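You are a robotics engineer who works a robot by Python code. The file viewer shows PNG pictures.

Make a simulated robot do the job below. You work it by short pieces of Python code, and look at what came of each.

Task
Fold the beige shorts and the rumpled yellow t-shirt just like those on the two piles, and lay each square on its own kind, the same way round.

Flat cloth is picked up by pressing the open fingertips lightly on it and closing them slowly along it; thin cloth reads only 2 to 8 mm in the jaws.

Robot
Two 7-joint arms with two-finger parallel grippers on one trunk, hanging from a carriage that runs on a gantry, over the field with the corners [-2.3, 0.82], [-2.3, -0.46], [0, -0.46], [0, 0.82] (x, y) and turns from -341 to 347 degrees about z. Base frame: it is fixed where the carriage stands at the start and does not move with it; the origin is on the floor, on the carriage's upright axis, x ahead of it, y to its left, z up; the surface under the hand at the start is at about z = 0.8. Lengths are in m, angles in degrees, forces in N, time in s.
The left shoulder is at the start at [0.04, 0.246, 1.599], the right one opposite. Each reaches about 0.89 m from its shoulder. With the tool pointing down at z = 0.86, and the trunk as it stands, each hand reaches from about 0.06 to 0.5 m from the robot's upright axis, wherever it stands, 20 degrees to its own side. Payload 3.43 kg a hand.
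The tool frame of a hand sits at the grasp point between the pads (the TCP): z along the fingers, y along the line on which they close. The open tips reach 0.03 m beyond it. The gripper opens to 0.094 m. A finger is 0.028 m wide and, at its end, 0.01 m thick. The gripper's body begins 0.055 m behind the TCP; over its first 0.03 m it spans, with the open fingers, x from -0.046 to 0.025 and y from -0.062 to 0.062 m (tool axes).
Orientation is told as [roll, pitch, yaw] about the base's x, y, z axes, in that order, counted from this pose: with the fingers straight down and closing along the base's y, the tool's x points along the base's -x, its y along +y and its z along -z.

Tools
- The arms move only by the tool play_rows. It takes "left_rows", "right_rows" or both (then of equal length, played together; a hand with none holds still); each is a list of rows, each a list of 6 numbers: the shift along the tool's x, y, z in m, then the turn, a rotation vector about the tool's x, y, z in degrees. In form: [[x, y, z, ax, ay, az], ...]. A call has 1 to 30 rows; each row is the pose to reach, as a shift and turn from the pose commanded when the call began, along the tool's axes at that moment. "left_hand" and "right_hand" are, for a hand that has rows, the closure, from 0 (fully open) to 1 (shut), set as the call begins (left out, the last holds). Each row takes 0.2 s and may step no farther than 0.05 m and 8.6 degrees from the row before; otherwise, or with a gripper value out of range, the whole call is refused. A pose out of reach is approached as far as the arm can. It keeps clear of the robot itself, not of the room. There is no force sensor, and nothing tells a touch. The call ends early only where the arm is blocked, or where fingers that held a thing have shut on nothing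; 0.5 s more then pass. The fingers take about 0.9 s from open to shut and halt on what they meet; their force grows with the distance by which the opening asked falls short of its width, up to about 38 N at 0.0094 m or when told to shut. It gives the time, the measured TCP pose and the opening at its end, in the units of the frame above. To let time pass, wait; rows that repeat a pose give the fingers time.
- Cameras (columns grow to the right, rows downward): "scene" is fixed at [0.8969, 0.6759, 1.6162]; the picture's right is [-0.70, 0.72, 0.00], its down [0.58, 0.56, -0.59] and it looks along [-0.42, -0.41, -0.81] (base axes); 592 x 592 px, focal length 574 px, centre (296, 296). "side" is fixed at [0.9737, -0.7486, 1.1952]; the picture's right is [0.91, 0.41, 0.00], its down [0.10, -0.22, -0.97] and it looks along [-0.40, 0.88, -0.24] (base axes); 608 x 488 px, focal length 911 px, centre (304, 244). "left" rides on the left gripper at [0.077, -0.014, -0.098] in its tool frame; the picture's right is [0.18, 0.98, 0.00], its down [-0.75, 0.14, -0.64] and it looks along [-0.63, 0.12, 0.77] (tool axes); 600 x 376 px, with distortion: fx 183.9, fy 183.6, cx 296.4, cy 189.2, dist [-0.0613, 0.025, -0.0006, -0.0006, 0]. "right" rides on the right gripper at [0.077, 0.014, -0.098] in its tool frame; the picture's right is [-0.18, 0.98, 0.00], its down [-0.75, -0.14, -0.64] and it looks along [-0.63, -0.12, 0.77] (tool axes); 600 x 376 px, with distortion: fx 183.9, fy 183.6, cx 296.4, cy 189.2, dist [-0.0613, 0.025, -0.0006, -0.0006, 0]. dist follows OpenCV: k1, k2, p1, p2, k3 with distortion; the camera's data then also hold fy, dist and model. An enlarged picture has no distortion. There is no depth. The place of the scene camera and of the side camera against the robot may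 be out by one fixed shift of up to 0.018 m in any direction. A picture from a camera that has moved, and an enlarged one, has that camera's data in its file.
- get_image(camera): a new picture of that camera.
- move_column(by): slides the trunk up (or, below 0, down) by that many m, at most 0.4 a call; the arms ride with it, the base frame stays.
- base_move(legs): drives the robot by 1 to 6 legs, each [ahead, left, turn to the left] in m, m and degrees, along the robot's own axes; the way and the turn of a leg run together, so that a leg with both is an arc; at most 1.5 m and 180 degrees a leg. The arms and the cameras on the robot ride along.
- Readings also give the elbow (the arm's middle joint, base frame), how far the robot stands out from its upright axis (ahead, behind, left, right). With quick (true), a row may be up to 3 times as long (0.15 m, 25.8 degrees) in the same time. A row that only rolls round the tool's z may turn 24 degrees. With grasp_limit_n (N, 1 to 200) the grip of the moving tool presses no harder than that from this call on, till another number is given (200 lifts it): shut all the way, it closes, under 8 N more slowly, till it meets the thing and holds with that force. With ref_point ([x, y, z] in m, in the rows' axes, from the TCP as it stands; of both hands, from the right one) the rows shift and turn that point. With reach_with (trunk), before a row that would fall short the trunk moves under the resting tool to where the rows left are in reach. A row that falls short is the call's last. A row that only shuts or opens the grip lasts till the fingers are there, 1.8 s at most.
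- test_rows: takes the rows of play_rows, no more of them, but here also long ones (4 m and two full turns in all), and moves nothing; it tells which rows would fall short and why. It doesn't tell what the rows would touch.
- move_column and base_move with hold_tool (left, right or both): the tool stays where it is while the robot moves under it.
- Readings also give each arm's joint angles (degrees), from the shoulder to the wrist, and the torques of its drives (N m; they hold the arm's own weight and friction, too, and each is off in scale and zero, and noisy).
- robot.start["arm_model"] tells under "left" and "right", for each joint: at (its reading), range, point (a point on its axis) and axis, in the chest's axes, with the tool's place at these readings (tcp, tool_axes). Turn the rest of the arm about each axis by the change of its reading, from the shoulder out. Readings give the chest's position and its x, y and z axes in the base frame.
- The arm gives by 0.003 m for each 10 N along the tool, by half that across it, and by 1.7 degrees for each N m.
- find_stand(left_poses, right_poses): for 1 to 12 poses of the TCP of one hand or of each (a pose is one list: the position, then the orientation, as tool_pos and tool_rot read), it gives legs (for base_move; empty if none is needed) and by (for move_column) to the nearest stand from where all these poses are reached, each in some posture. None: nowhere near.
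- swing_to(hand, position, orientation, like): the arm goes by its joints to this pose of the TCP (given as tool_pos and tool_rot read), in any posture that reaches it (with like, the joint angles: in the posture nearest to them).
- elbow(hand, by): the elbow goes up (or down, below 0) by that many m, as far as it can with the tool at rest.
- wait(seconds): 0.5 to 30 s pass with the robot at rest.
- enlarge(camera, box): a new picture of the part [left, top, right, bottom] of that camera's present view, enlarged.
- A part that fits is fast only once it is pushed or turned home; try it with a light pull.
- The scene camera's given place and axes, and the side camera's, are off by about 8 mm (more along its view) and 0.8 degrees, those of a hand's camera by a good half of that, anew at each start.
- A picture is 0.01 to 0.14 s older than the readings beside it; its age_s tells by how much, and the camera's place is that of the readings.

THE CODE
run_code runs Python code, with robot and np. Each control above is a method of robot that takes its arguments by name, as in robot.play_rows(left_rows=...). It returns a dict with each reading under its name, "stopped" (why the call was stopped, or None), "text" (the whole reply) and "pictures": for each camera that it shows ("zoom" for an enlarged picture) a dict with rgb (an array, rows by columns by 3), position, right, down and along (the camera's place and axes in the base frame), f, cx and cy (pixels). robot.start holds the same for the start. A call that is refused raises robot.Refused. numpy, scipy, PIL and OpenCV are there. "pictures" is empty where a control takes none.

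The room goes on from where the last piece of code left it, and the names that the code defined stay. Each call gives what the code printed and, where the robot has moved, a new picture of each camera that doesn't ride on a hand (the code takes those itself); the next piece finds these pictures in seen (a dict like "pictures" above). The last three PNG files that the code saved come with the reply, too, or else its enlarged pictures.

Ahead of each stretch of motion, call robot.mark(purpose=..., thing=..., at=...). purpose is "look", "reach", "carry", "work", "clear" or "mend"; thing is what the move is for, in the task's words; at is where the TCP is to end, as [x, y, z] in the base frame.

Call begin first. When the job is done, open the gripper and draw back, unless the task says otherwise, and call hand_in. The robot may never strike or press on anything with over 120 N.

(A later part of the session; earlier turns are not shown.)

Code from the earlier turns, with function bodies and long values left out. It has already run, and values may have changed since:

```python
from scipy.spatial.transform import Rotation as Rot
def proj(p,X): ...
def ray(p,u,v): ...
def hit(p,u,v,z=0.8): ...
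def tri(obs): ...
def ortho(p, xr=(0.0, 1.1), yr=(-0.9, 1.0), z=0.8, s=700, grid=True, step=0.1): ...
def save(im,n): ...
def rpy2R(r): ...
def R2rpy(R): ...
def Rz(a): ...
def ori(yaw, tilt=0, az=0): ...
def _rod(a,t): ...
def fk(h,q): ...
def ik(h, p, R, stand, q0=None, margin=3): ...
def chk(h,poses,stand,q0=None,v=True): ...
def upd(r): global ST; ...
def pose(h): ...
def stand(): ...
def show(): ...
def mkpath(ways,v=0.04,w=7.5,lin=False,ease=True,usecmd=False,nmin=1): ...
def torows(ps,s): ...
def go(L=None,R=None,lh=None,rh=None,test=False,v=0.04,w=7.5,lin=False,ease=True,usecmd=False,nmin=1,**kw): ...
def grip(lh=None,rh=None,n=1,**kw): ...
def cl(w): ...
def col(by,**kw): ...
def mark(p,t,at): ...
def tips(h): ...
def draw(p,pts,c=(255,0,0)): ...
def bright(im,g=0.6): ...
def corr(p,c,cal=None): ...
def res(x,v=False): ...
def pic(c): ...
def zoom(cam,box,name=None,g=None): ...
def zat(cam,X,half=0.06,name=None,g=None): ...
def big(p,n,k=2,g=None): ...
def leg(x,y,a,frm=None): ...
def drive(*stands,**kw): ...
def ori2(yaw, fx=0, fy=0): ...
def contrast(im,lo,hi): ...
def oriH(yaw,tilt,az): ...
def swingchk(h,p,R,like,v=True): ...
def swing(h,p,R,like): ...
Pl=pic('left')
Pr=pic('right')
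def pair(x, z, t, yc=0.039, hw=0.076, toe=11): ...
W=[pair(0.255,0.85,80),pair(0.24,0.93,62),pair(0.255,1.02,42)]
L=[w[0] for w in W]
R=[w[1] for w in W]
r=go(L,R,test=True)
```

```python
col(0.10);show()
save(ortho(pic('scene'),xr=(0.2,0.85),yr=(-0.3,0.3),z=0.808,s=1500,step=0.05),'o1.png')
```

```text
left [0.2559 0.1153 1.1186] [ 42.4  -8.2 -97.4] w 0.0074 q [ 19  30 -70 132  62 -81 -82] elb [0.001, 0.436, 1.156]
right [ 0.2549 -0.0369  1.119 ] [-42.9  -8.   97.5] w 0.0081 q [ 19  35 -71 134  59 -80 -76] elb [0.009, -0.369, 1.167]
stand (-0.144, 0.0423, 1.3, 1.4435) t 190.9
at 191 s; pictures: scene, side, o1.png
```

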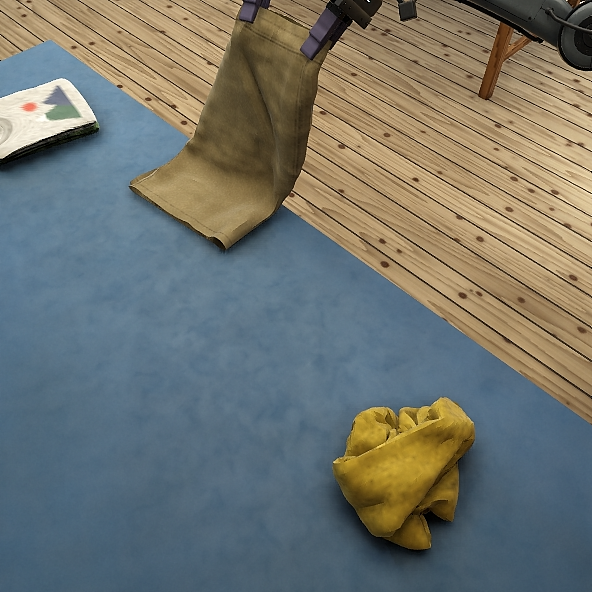

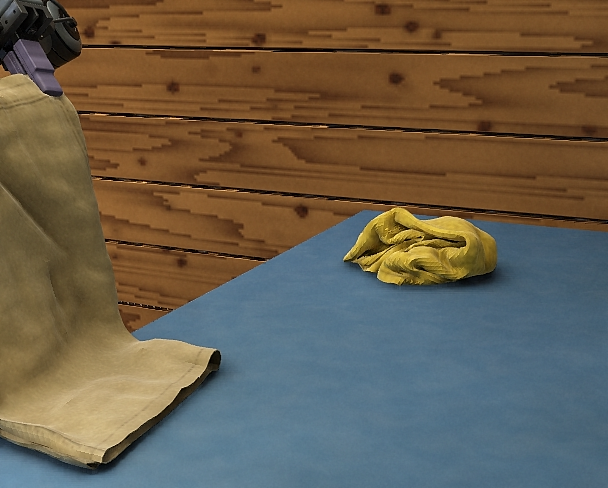

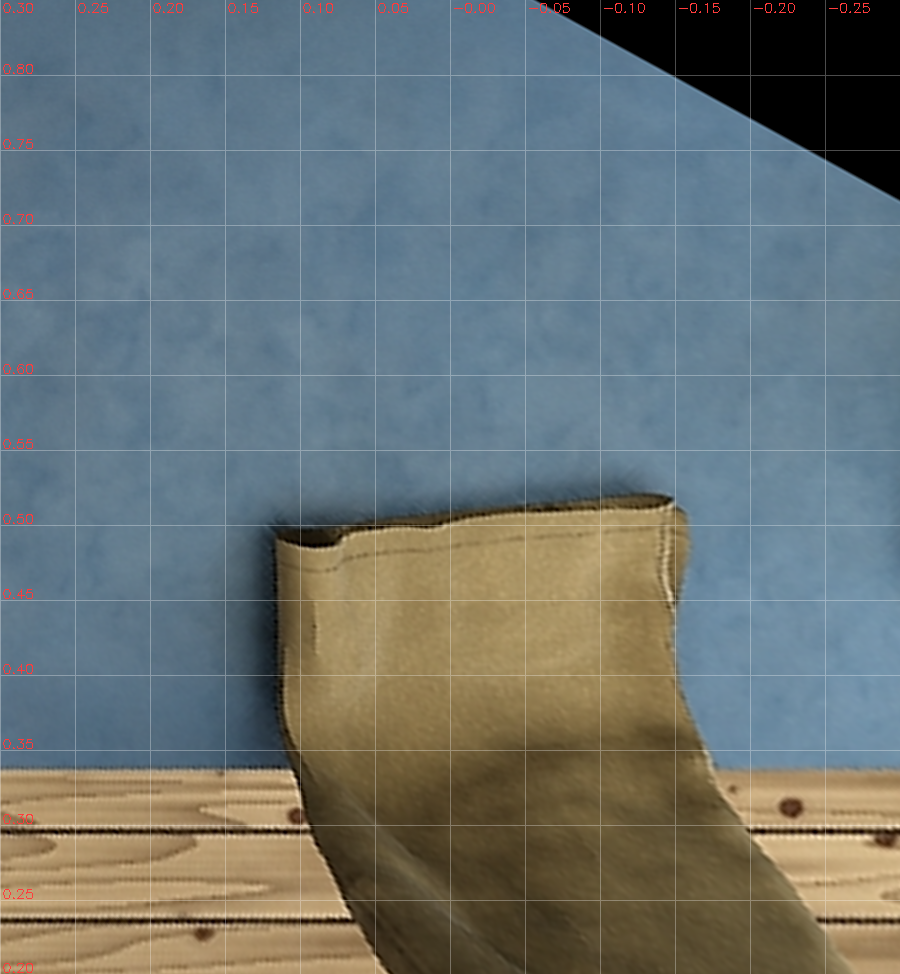

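```python
drive((-0.03,0.045,1.3));show()
W=[pair(0.365,1.03,25,yc=0.043),pair(0.43,0.95,5,yc=0.046),pair(0.512,0.875,-18,yc=0.05)]
L=[w[0] for w in W];R=[w[1] for w in W]
L[-1]=(np.array(L[-1][0])+[-0.004,0,0],L[-1][1]);R[-1]=(np.array(R[-1][0])+[0.004,0,0],R[-1][1])
r=go(L,R,test=True)
if 'every row' in r['text']:
    go(L,R,v=0.03);show()
    save(ortho(pic('scene'),xr=(0.2,0.85),yr=(-0.3,0.3),z=0.815,s=1500,step=0.05),'o1.png')
    zat('side',(0.48,0.0,0.82),0.16,'z1.png',0.8)
```

```text
stand (-0.0296, 0.045, 0.7, 1.4435)
left [0.3694 0.1168 1.1196] [ 42.4  -8.3 -97.5] w 0.0074 q [ 19  30 -70 132  62 -81 -82] elb [0.114, 0.437, 1.155]
right [ 0.3677 -0.0356  1.1193] [-42.7  -8.   97.4] w 0.0081 q [ 19  35 -71 134  59 -80 -76] elb [0.122, -0.367, 1.167]
stand (-0.0296, 0.045, 0.7, 1.4435) t 193.5
10 rows; left hand would fall short: row 7, 8, 9, 10 (row 7: the arm would meet the robot's body; short by 0.033 m and 7.0 degrees; another posture of the arm reaches the last pose; with reach_with the robot looks for a place from which the rows are in reach)
right hand would fall short: row 7, 8, 9, 10 (row 7: the arm would meet the robot's body; short by 0.024 m and 5.0 degrees; another posture of the arm reaches the last pose; with reach_with the robot looks for a place from which the rows are in reach)
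at 194 s; pictures: scene, side
```

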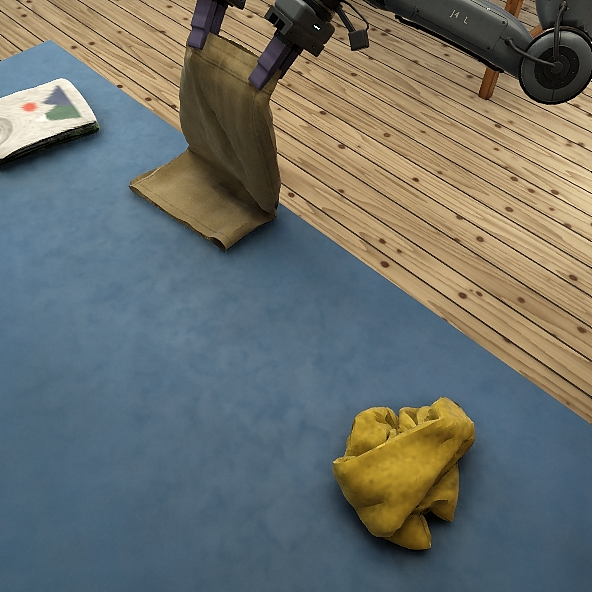

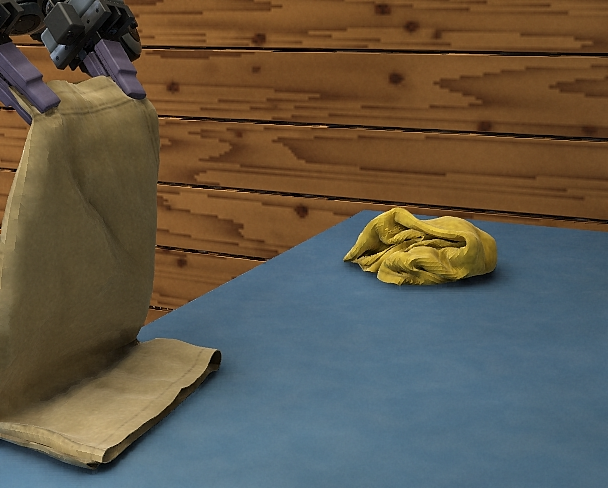

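```python
for ts in [(35,20,-5),(35,25,-15),(40,30,5),(25,10,0)]:
    W=[pair(0.36,1.03,ts[0],yc=0.043),pair(0.425,0.95,ts[1],yc=0.046),pair(0.505,0.875,ts[2],yc=0.05)]
    L=[w[0] for w in W];R=[w[1] for w in W]
    print(ts);r=go(L,R,test=True)
chk('left',[pair(0.512,0.875,-18,yc=0.05)[0]],stand(),[30,-5,-10,60,0,-95,-85])
```

```text
(35, 20, -5)
10 rows; every row is in reach
(35, 25, -15)
12 rows; every row is in reach
(40, 30, 5)
10 rows; every row is in reach
(25, 10, 0)
9 rows; every row is in reach
left [0.512 0.126 0.875] q [ 42 -13   5  25   0 -84 -82] err 0.000 0.0 elbow [0.25 0.22 1.22]
at 195 s; pictures: scene, side
```

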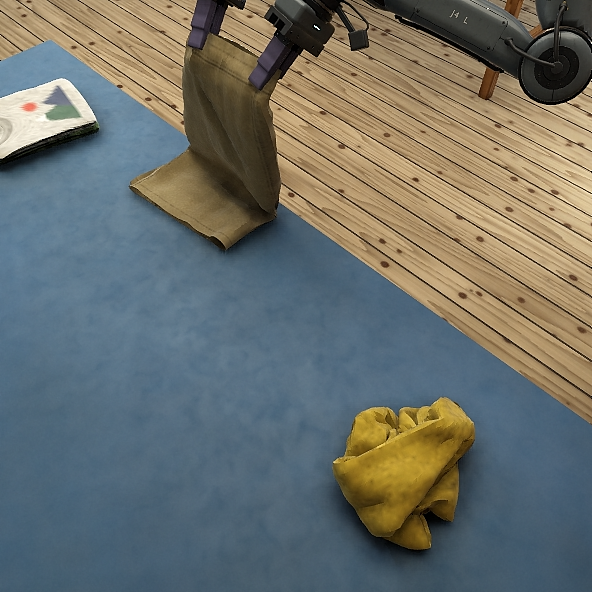

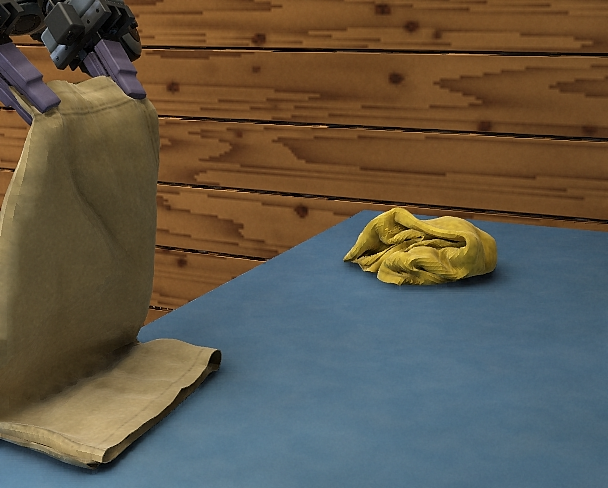

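```python
W=[pair(0.36,1.03,35,yc=0.043),pair(0.425,0.95,25,yc=0.046),pair(0.505,0.875,-15,yc=0.05)]
L=[w[0] for w in W];R=[w[1] for w in W]
go(L,R,v=0.03);show()
save(ortho(pic('scene'),xr=(0.2,0.85),yr=(-0.3,0.3),z=0.815,s=1500,step=0.05),'o1.png')
zat('side',(0.48,0.0,0.82),0.16,'z1.png',0.8)
big(pic('right'),'r.png',g=0.8)
```

```text
left [0.5052 0.1266 0.8755] [-15.3 -10.7 -87.1] w 0.0074 q [ 40  -9   1  28 -33 -81 -52] elb [0.246, 0.246, 1.206]
right [ 0.5053 -0.0263  0.8754] [ 15.2 -10.9  87.3] w 0.0081 q [ 36 -10   4  35 -27 -84 -57] elb [0.234, -0.143, 1.191]
stand (-0.0292, 0.045, 0.7, 1.4436) t 200.8
at 201 s; pictures: scene, side, o1.png, z1.png, r.png
```

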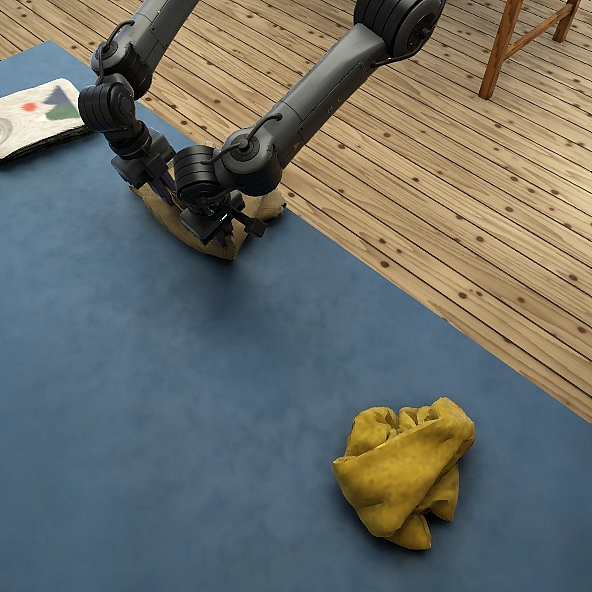

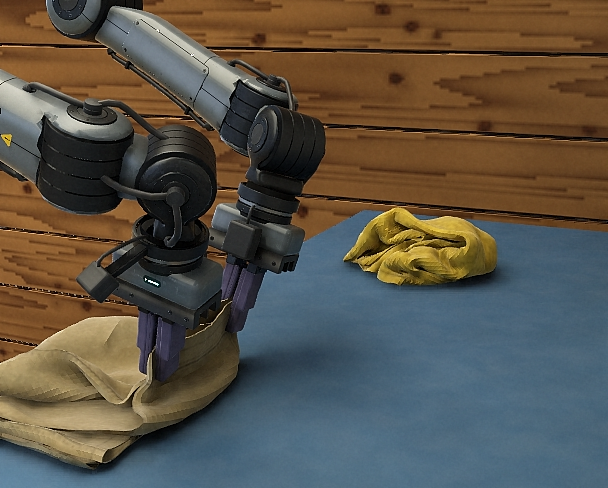

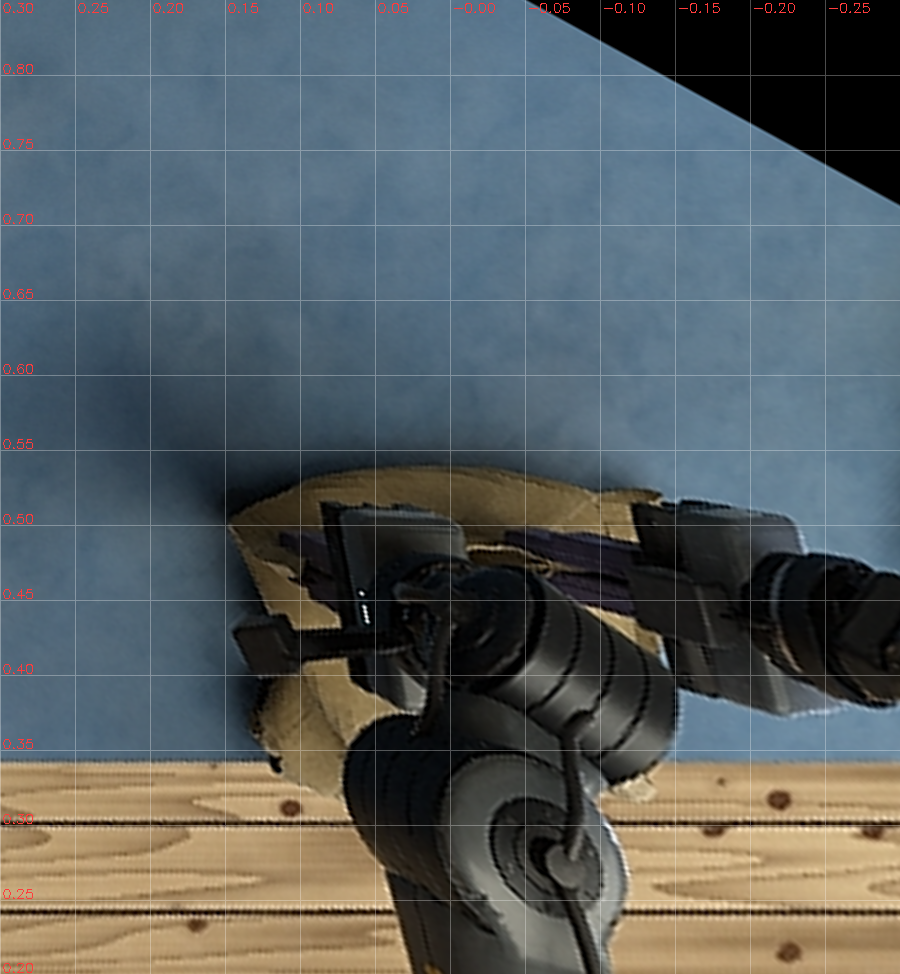

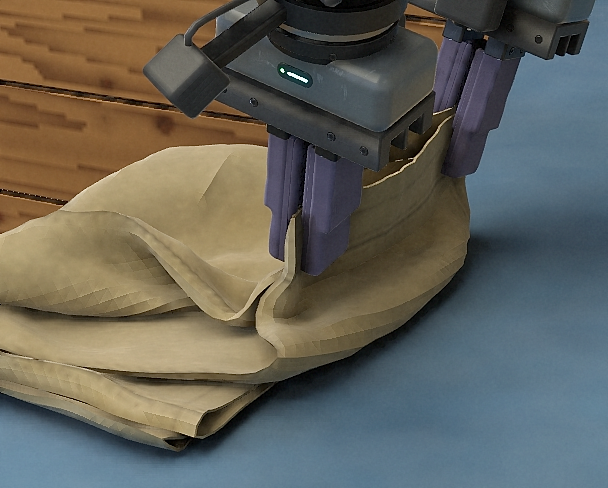

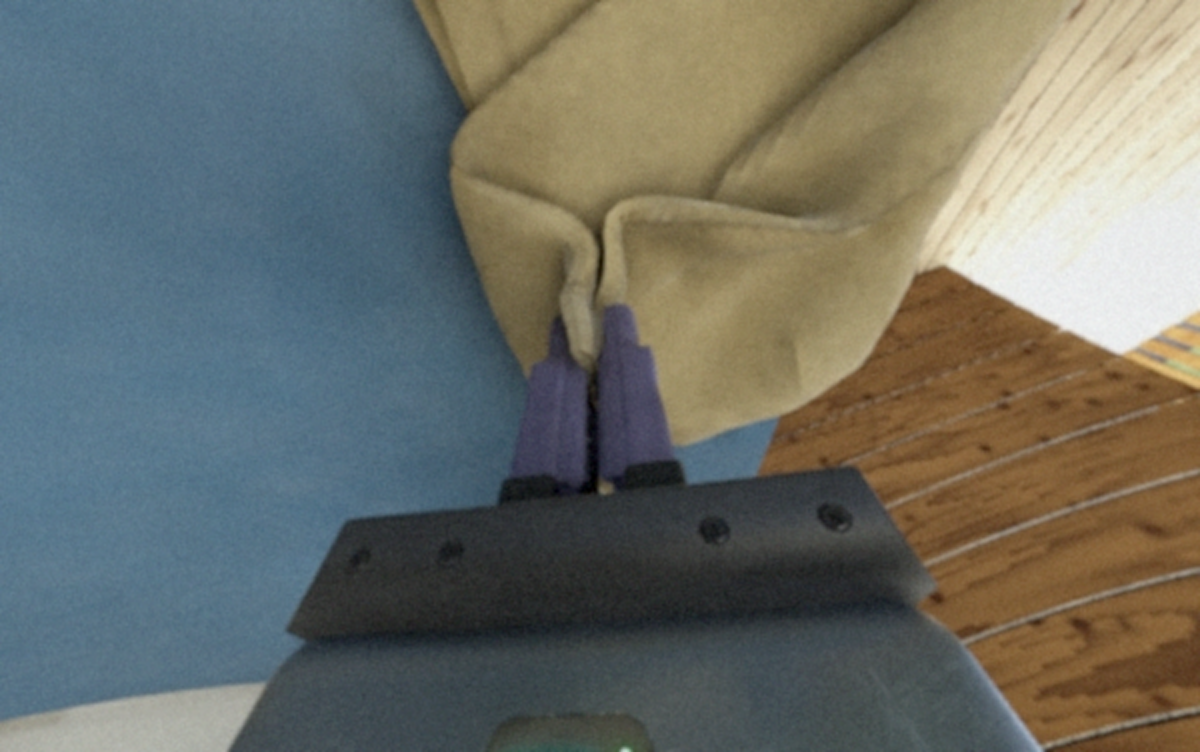

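```python
W=[pair(0.45,0.96,15,yc=0.047),pair(0.34,1.07,38,yc=0.043),pair(0.25,1.075,45,yc=0.041),pair(0.235,1.035,47,yc=0.04)]
L=[w[0] for w in W];R=[w[1] for w in W]
r=go(L,R,test=True)
if 'every row' in r['text']:
    mark('mend','beige shorts',(0.52,0.125,0.875))
    go(L,R,v=0.03);show()
    save(ortho(pic('scene'),xr=(0.2,0.85),yr=(-0.3,0.3),z=0.808,s=1500,step=0.05),'o1.png')
    big(pic('right'),'r.png',g=0.8)
```

```text
13 rows; every row is in reach
left [0.2354 0.1156 1.034 ] [ 47.6  -7.4 -98. ] w 0.0074 q [  71   20 -134  134  -30  -95   70] elb [0.307, 0.391, 1.319]
right [ 0.2348 -0.0343  1.0344] [-47.1  -7.2  98. ] w 0.0081 q [  72   22 -135  136  -31  -96   72] elb [0.315, -0.301, 1.321]
stand (-0.0291, 0.045, 0.7, 1.4439) t 205.0
at 206 s; pictures: scene, side, o1.png, r.png
```

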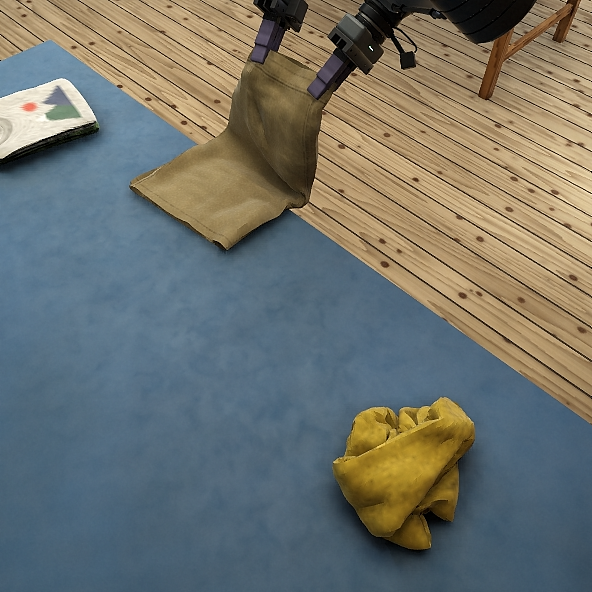

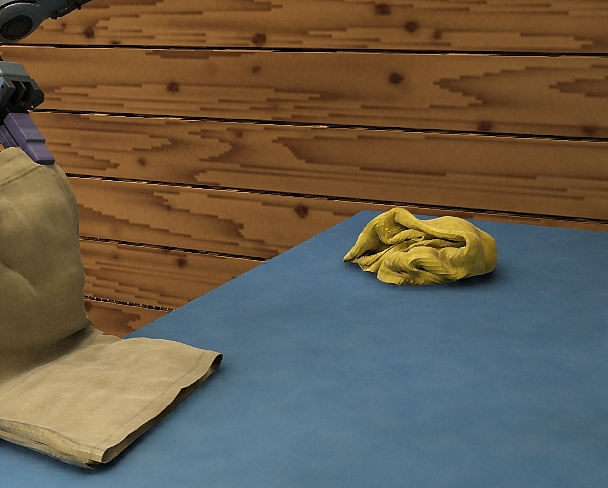

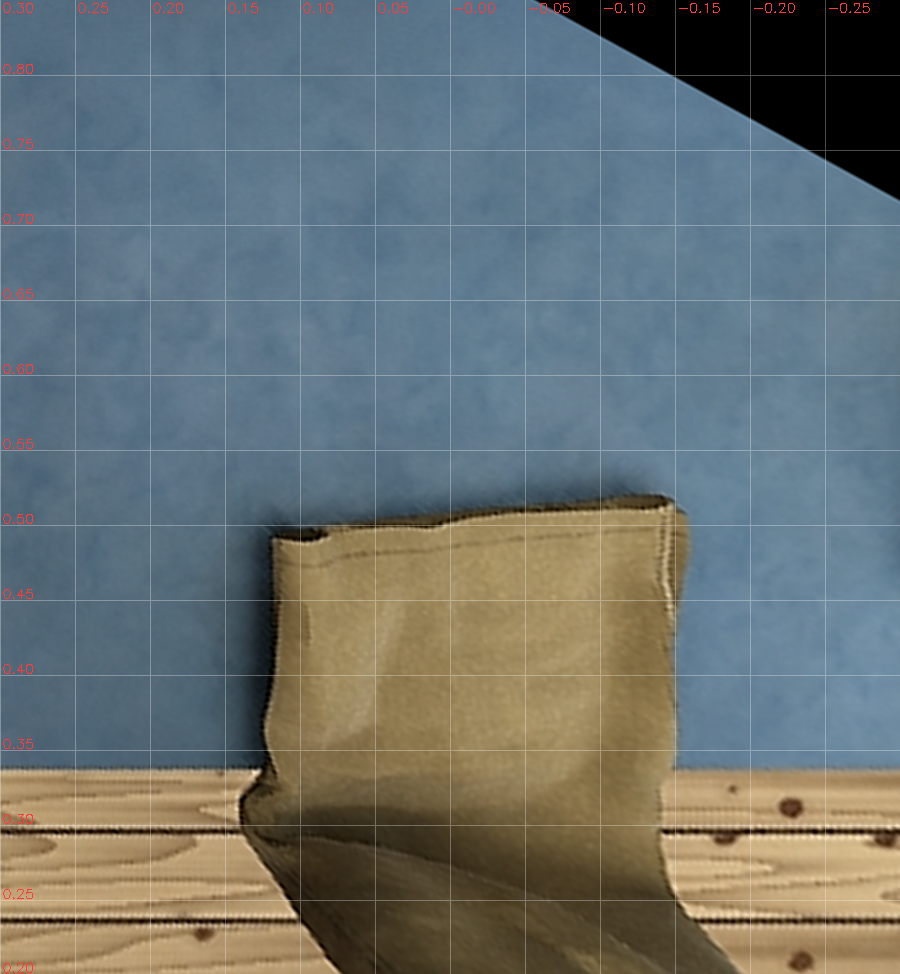

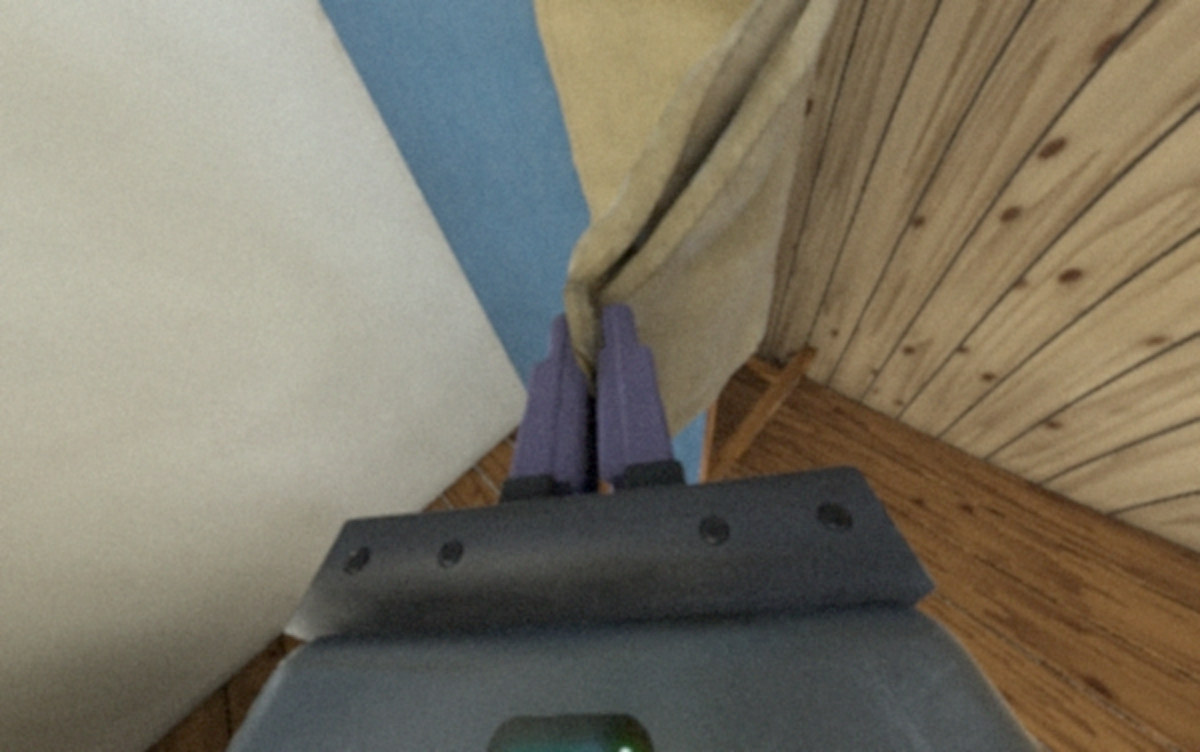

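```python
W=[pair(0.34,1.035,38,yc=0.043),pair(0.45,0.97,20,yc=0.046),pair(0.515,0.882,-12,yc=0.05)]
L=[w[0] for w in W];R=[w[1] for w in W]
r=go(L,R,test=True)
if 'every row' in r['text']:
    mark('work','beige shorts',(0.515,0.126,0.882))
    go(L,R,v=0.03);show()
    save(ortho(pic('scene'),xr=(0.2,0.85),yr=(-0.3,0.3),z=0.815,s=1500,step=0.05),'o1.png')
    zat('side',(0.48,0.0,0.82),0.16,'z1.png',0.8)
    big(pic('right'),'r.png',g=0.8)
```

```text
12 rows; every row is in reach
left [0.5143 0.1248 0.8817] [-12.3 -10.6 -87.9] w 0.0074 q [  65  -10 -139   17  -48   45   50] elb [0.297, 0.217, 1.283]
right [ 0.5154 -0.0259  0.8842] [ 11.6 -10.8  87.7] w 0.0078 q [  66   -6 -128   22  -54   36   44] elb [0.311, -0.135, 1.291]
stand (-0.0291, 0.045, 0.7, 1.4433) t 209.6
at 210 s; pictures: scene, side, o1.png, z1.png, r.png
```

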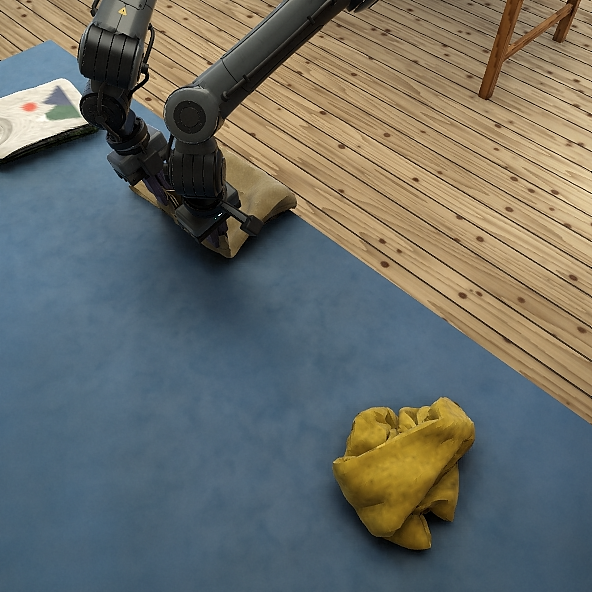

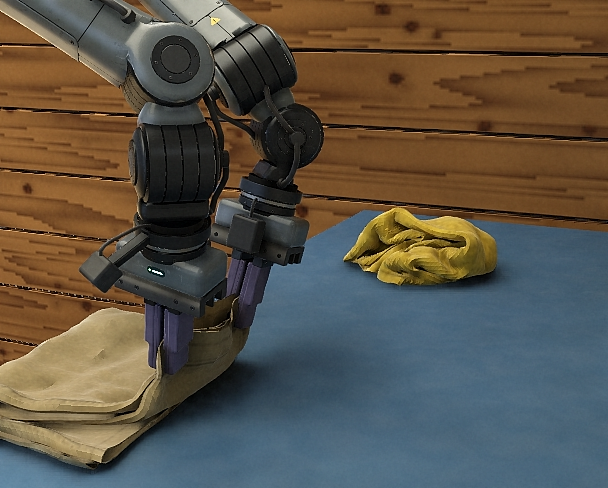

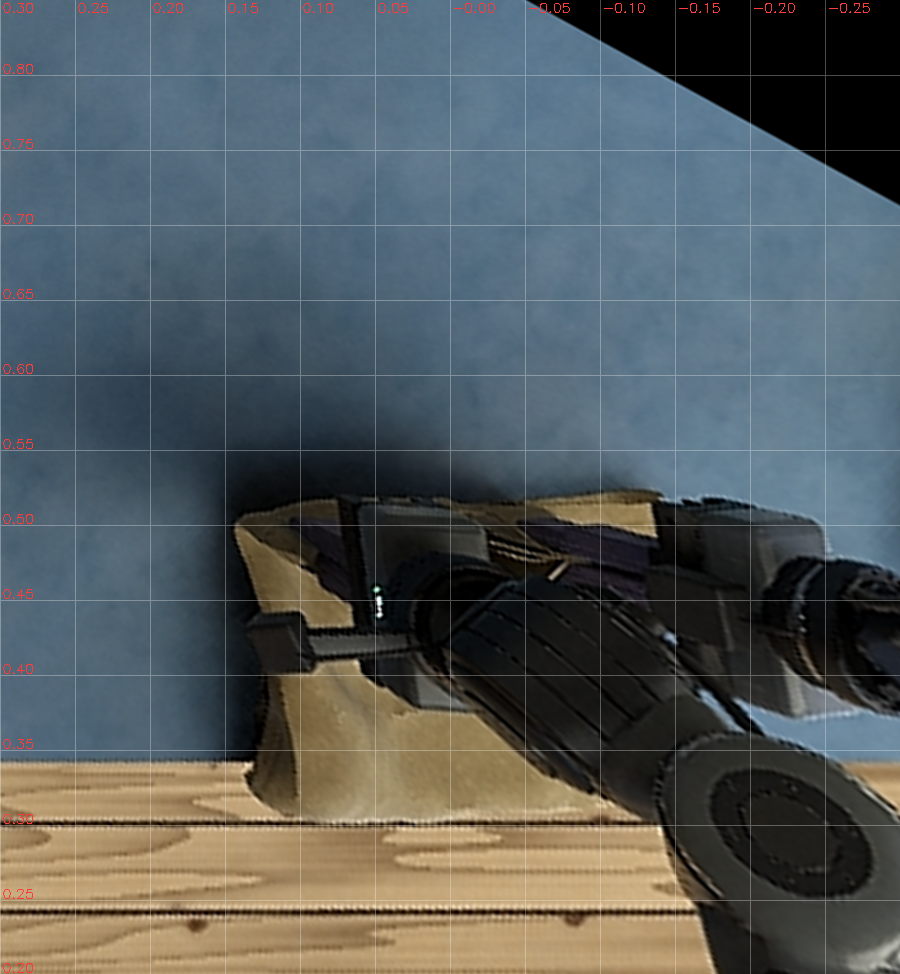

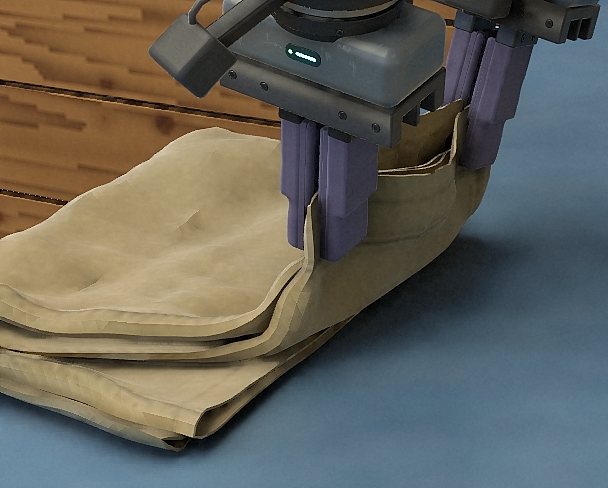

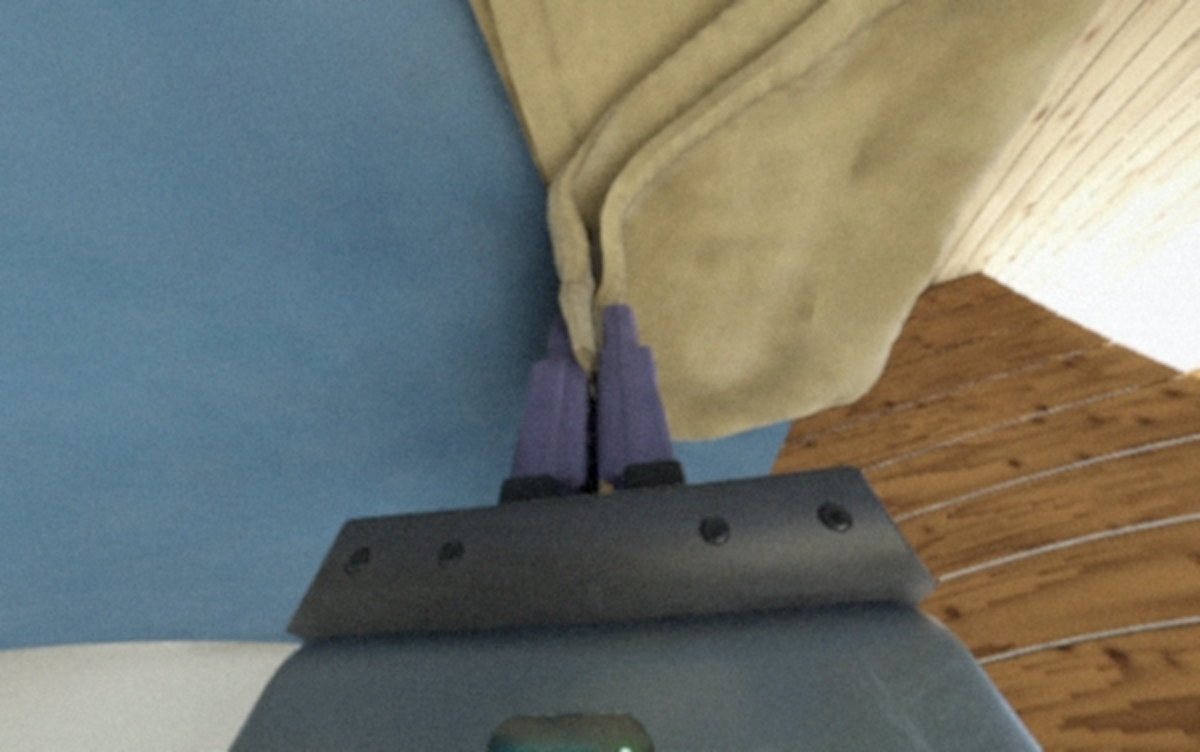

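```python
W=[pair(0.53,0.866,-3,yc=0.05)]
go([w[0] for w in W],[w[1] for w in W],v=0.015)
mark('clear','beige shorts',(0.5,0.15,1.0))
W=[pair(0.548,0.866,4,yc=0.05)]
go([w[0] for w in W],[w[1] for w in W],lh=cl(0.04),rh=cl(0.04),nmin=3)
W=[pair(0.60,0.868,22,yc=0.05),pair(0.615,0.91,25,yc=0.05),pair(0.52,0.99,25,yc=0.04,hw=0.13)]
L=[w[0] for w in W];R=[w[1] for w in W]
r=go(L,R,test=True)
if 'every row' in r['text']:
    go(L,R,v=0.025);show()
    save(ortho(pic('scene'),xr=(0.2,0.85),yr=(-0.3,0.3),z=0.815,s=1500,step=0.05),'o1.png')
    zat('side',(0.48,0.0,0.82),0.16,'z1.png',0.8)
    big(pic('right'),'r.png',g=0.8)
```

```text
9 rows; every row is in reach
left [0.5194 0.1692 0.9901] [ 25.5  -9.6 -94.7] w 0.0403 q [  81   30 -118   91  -34  -23   51] elb [0.307, 0.44, 1.383]
right [ 0.5188 -0.0895  0.9907] [-25.6  -9.8  94.6] w 0.04 q [  80   35 -116   94  -34  -24   49] elb [0.305, -0.365, 1.38]
stand (-0.0291, 0.045, 0.7, 1.4438) t 215.8
at 216 s; pictures: scene, side, o1.png, z1.png, r.png
```

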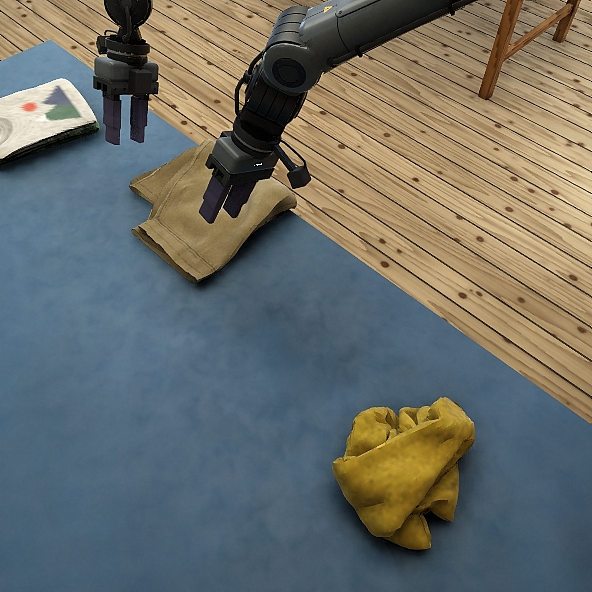

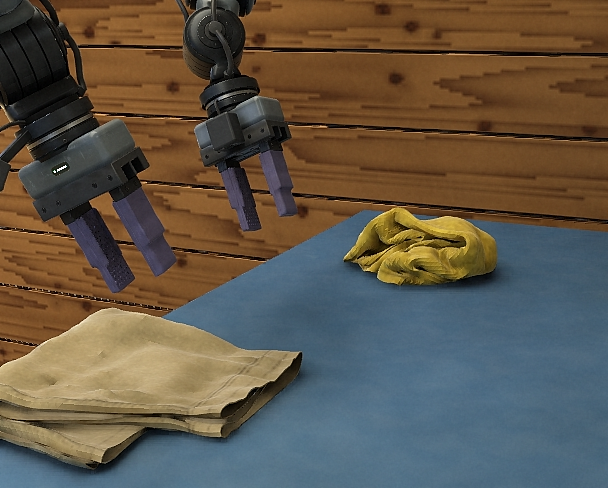

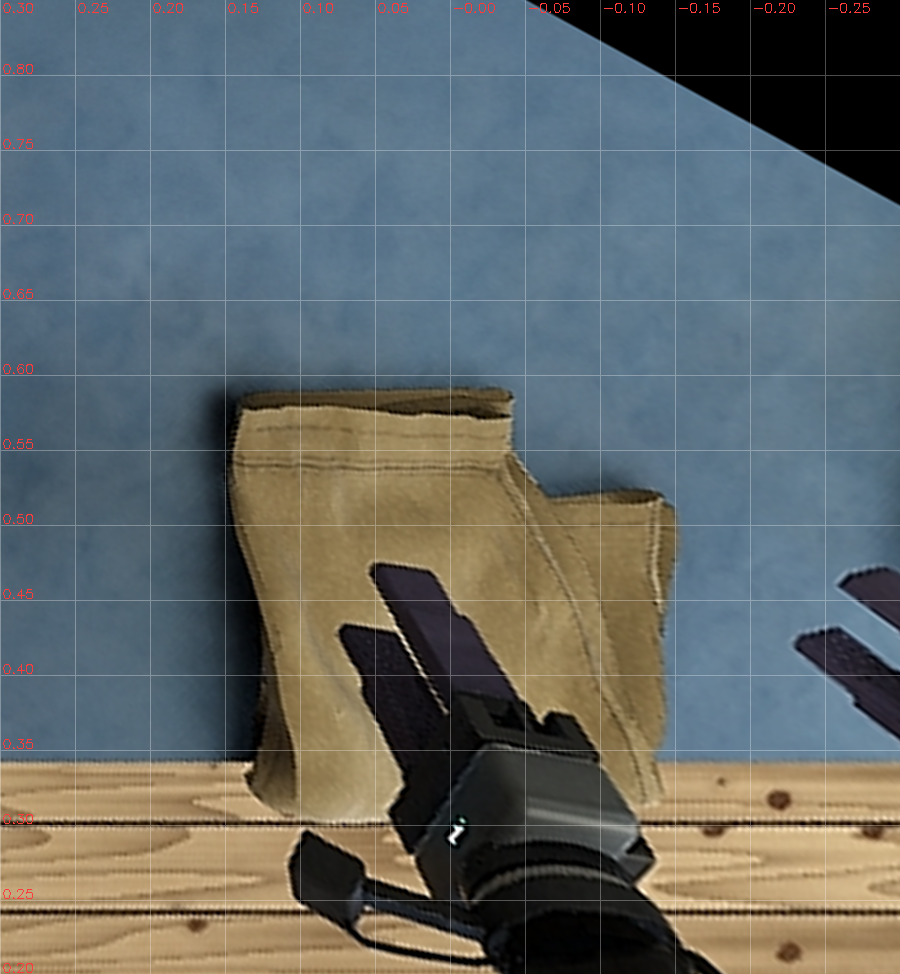

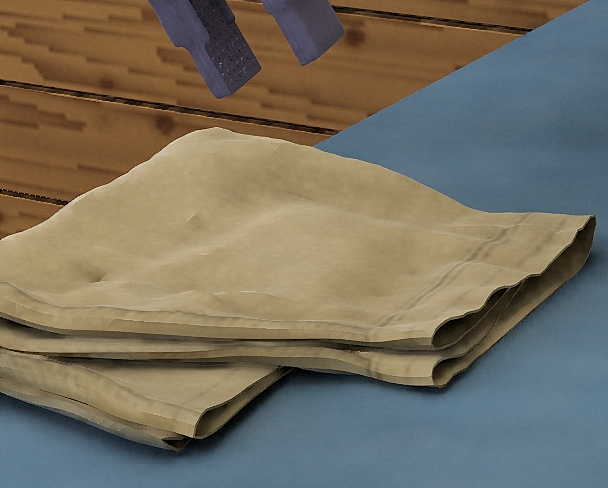

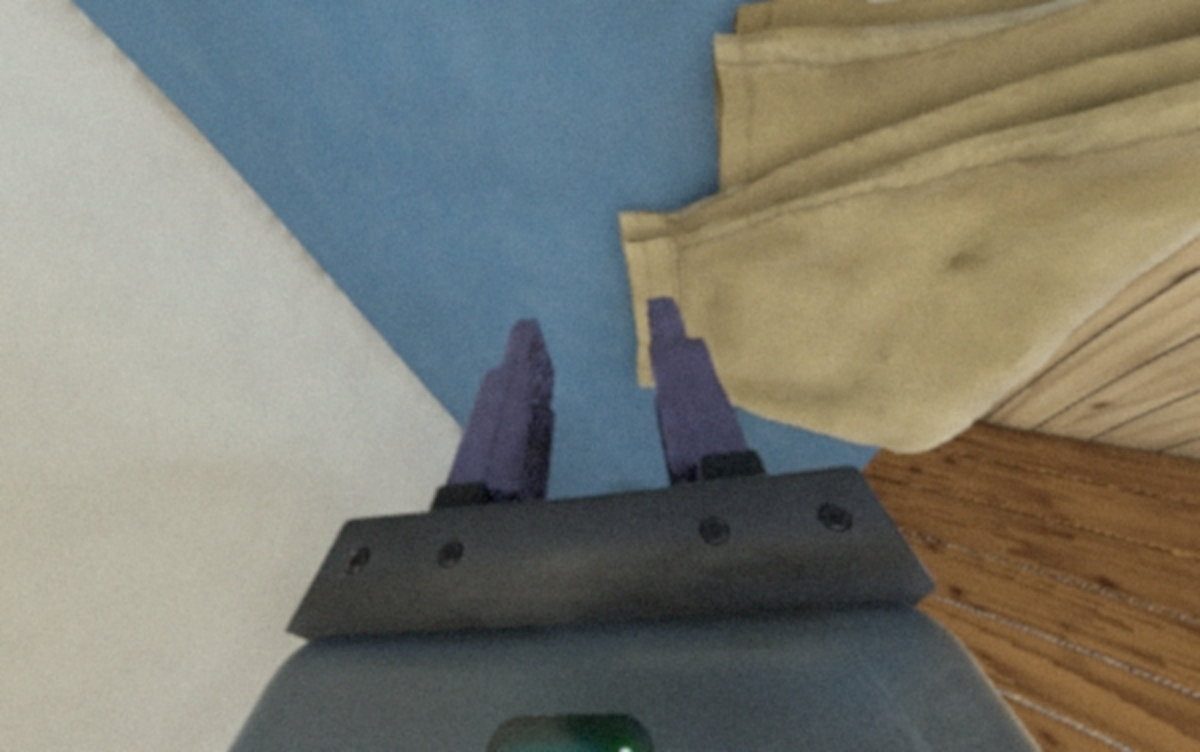

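```python
mark('reach','beige shorts',(0.30,0.11,0.82))
drive((-0.16,0.0,0));
W=[pair(0.24,0.93,60,yc=0.0,hw=0.125,toe=6),pair(0.21,0.82,88,yc=0.0,hw=0.115,toe=5)]
L=[w[0] for w in W];R=[w[1] for w in W]
r=go(L,R,test=True);show()
ql=swingchk('left',*L[-1],[-20,10,-25,75,0,30,-95]);qr=swingchk('right',*R[-1],[-20,10,-25,75,0,30,-95])
```

```text
stand (-0.1612, -0.0018, -0.1, 1.4438)
10 rows; every row is in reach
left [0.3912 0.1162 0.9896] [ 25.4  -9.7 -95.6] w 0.0403 q [  81   30 -118   91  -34  -23   51] elb [0.182, 0.39, 1.383]
right [ 0.3859 -0.1428  0.9901] [-25.6  -9.8  93.8] w 0.04 q [  80   34 -116   94  -34  -24   49] elb [0.169, -0.414, 1.38]
stand (-0.1612, -0.0018, -0.1, 1.4438) t 217.3
left q [-17.  -6. -13.  58.   9.  46. -92.] err 0.0
[[ 0.39  0.11  0.99  0.18  0.39  1.38  0.31  0.15  1.16]
 [ 0.36 -0.01  0.98  0.18  0.36  1.32  0.3   0.09  1.14]
 [ 0.33 -0.1   1.    0.15  0.33  1.26  0.29  0.04  1.12]
 [ 0.32 -0.16  1.03  0.12  0.31  1.21  0.29  0.01  1.1 ]
 [ 0.34 -0.17  1.05  0.07  0.29  1.17  0.28  0.01  1.07]
 [ 0.36 -0.14  1.04  0.01  0.26  1.13  0.26  0.02  1.02]
 [ 0.36 -0.07  0.99 -0.05  0.24  1.11  0.22  0.05  0.96]
 [ 0.31  0.02  0.91 -0.12  0.22  1.1   0.14  0.09  0.89]
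 [ 0.21  0.12  0.82 -0.19  0.2   1.11  0.02  0.13  0.83]]
right q [-16.  -6. -13.  57.   9.  46. -93.] err 0.0
[[ 0.38 -0.15  0.99  0.17 -0.42  1.38  0.3  -0.18  1.16]
 [ 0.36 -0.03  0.98  0.16 -0.39  1.32  0.3  -0.12  1.14]
 [ 0.34  0.07  1.    0.14 -0.36  1.26  0.29 -0.07  1.12]
 [ 0.33  0.13  1.03  0.11 -0.33  1.21  0.29 -0.04  1.1 ]
 [ 0.35  0.15  1.04  0.07 -0.3   1.17  0.28 -0.03  1.07]
 [ 0.36  0.12  1.03  0.01 -0.28  1.13  0.26 -0.04  1.02]
 [ 0.36  0.06  0.98 -0.05 -0.25  1.11  0.22 -0.07  0.96]
 [ 0.31 -0.03  0.91 -0.12 -0.23  1.1   0.14 -0.1   0.89]
 [ 0.21 -0.12  0.82 -0.19 -0.21  1.11  0.02 -0.13  0.83]]
at 217 s; pictures: scene, side
```

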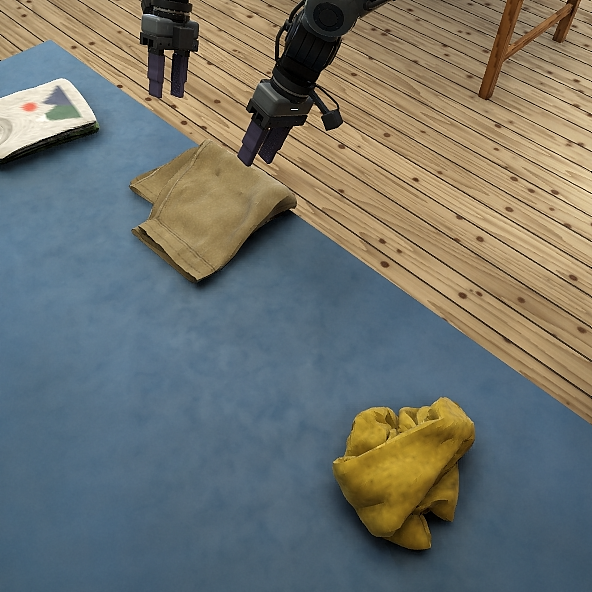

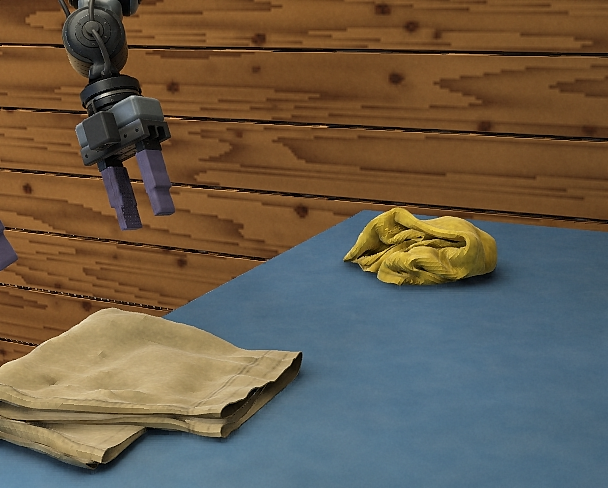

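```python
go(L,R,lh=0,rh=0);show()
Pl=pic('left');Pr=pic('right')
zl=zat('left',(0.31,0.06,0.82),0.13,'z1.png',0.7);zr=zat('right',(0.31,-0.07,0.82),0.13,'z2.png',0.7)
save(ortho(pic('scene'),xr=(0.25,0.65),yr=(-0.22,0.22),z=0.82,s=2000,step=0.05),'o1.png')
```

```text
left [0.2118 0.1152 0.8202] [ 88.1   0.  -95. ] w 0.094 q [  5  -5 -83  13  80   9 -19] elb [-0.086, 0.186, 1.11]
right [ 0.2123 -0.1142  0.8209] [-87.9  -0.3  95.2] w 0.094 q [  6  -6 -93  10  81   0 -14] elb [-0.085, -0.182, 1.11]
stand (-0.1617, -0.002, -0.1, 1.4427) t 221.3
at 221 s; pictures: scene, side, z1.png, z2.png, o1.png
```

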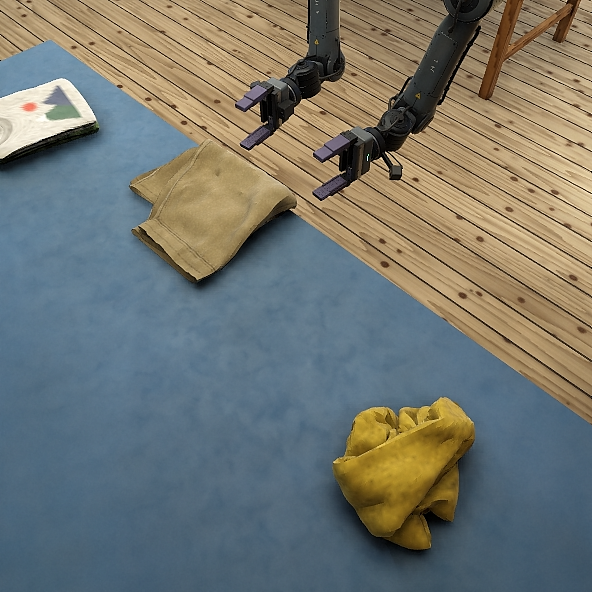

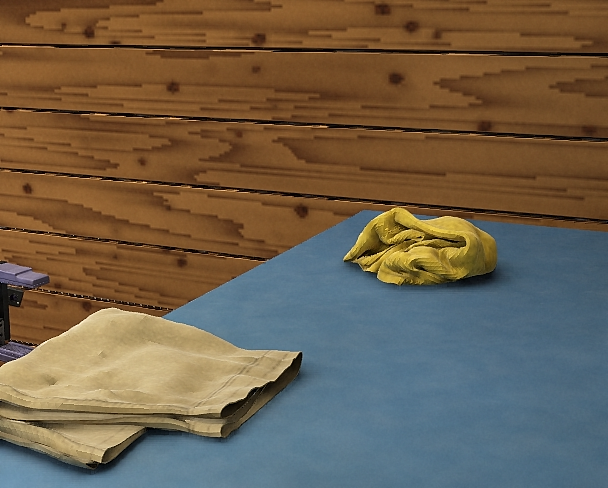

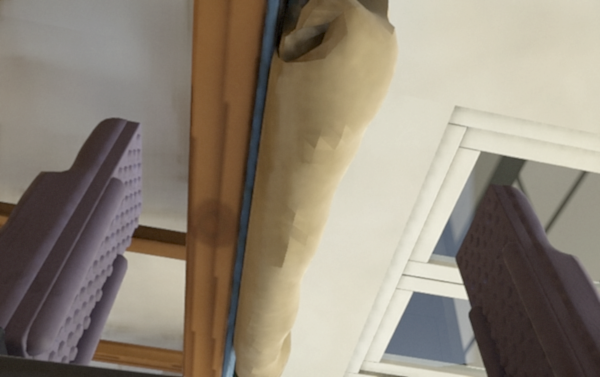

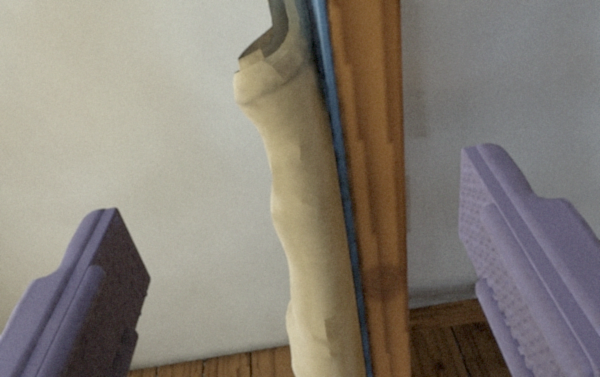

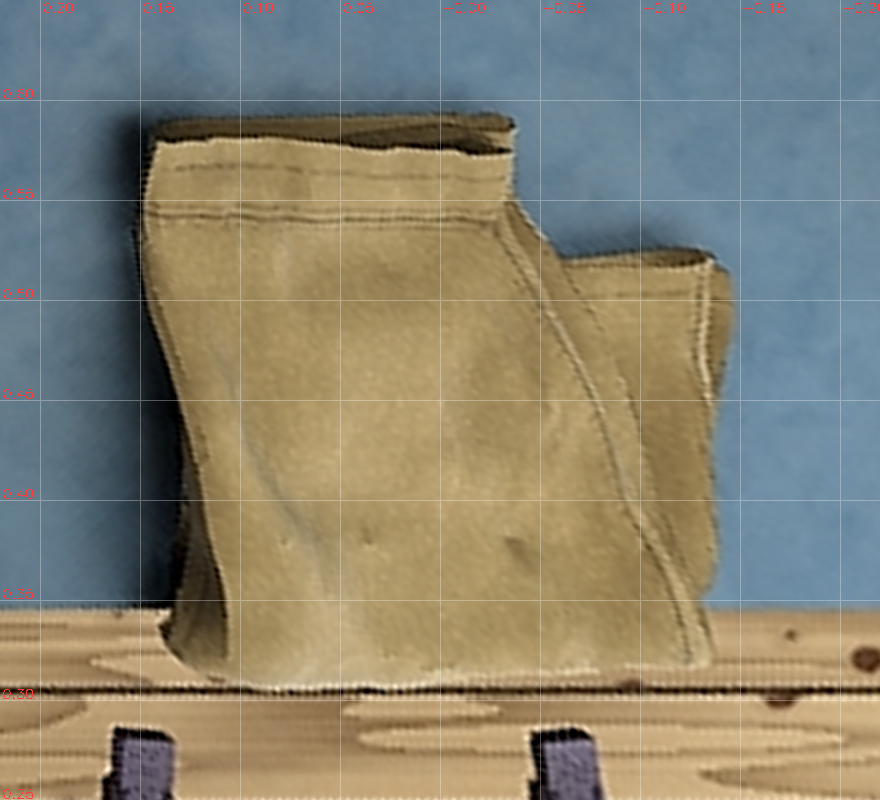

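```python
kw=dict(yc=-0.003,hw=0.11,toe=5)
W=[pair(0.297,0.826,88,**kw),pair(0.298,0.853,88,**kw),pair(0.327,0.853,88,**kw)]
L=[w[0] for w in W];R=[w[1] for w in W]
r=go(L,R,test=True,lin=True,v=0.012)
if 'every row' in r['text']:
    go(L[:1],R[:1],lh=cl(0.076),rh=cl(0.076),v=0.022);show()
    zl=zat('left',(0.32,0.08,0.82),0.1,'z1.png',0.7);zr=zat('right',(0.32,-0.09,0.82),0.1,'z2.png',0.7)
```

```text
13 rows; every row is in reach
left [0.2965 0.1066 0.8261] [ 87.9  -0.4 -95. ] w 0.0759 q [ 11  -8 -57  16  64  29 -34] elb [-0.04, 0.174, 1.12]
right [ 0.2961 -0.1123  0.8259] [-87.9  -0.3  95.2] w 0.0759 q [ 11  -7 -60  15  65  27 -31] elb [-0.04, -0.178, 1.119]
stand (-0.161, -0.0008, 0.2, 1.4424) t 222.9
at 223 s; pictures: scene, side, z1.png, z2.png
```

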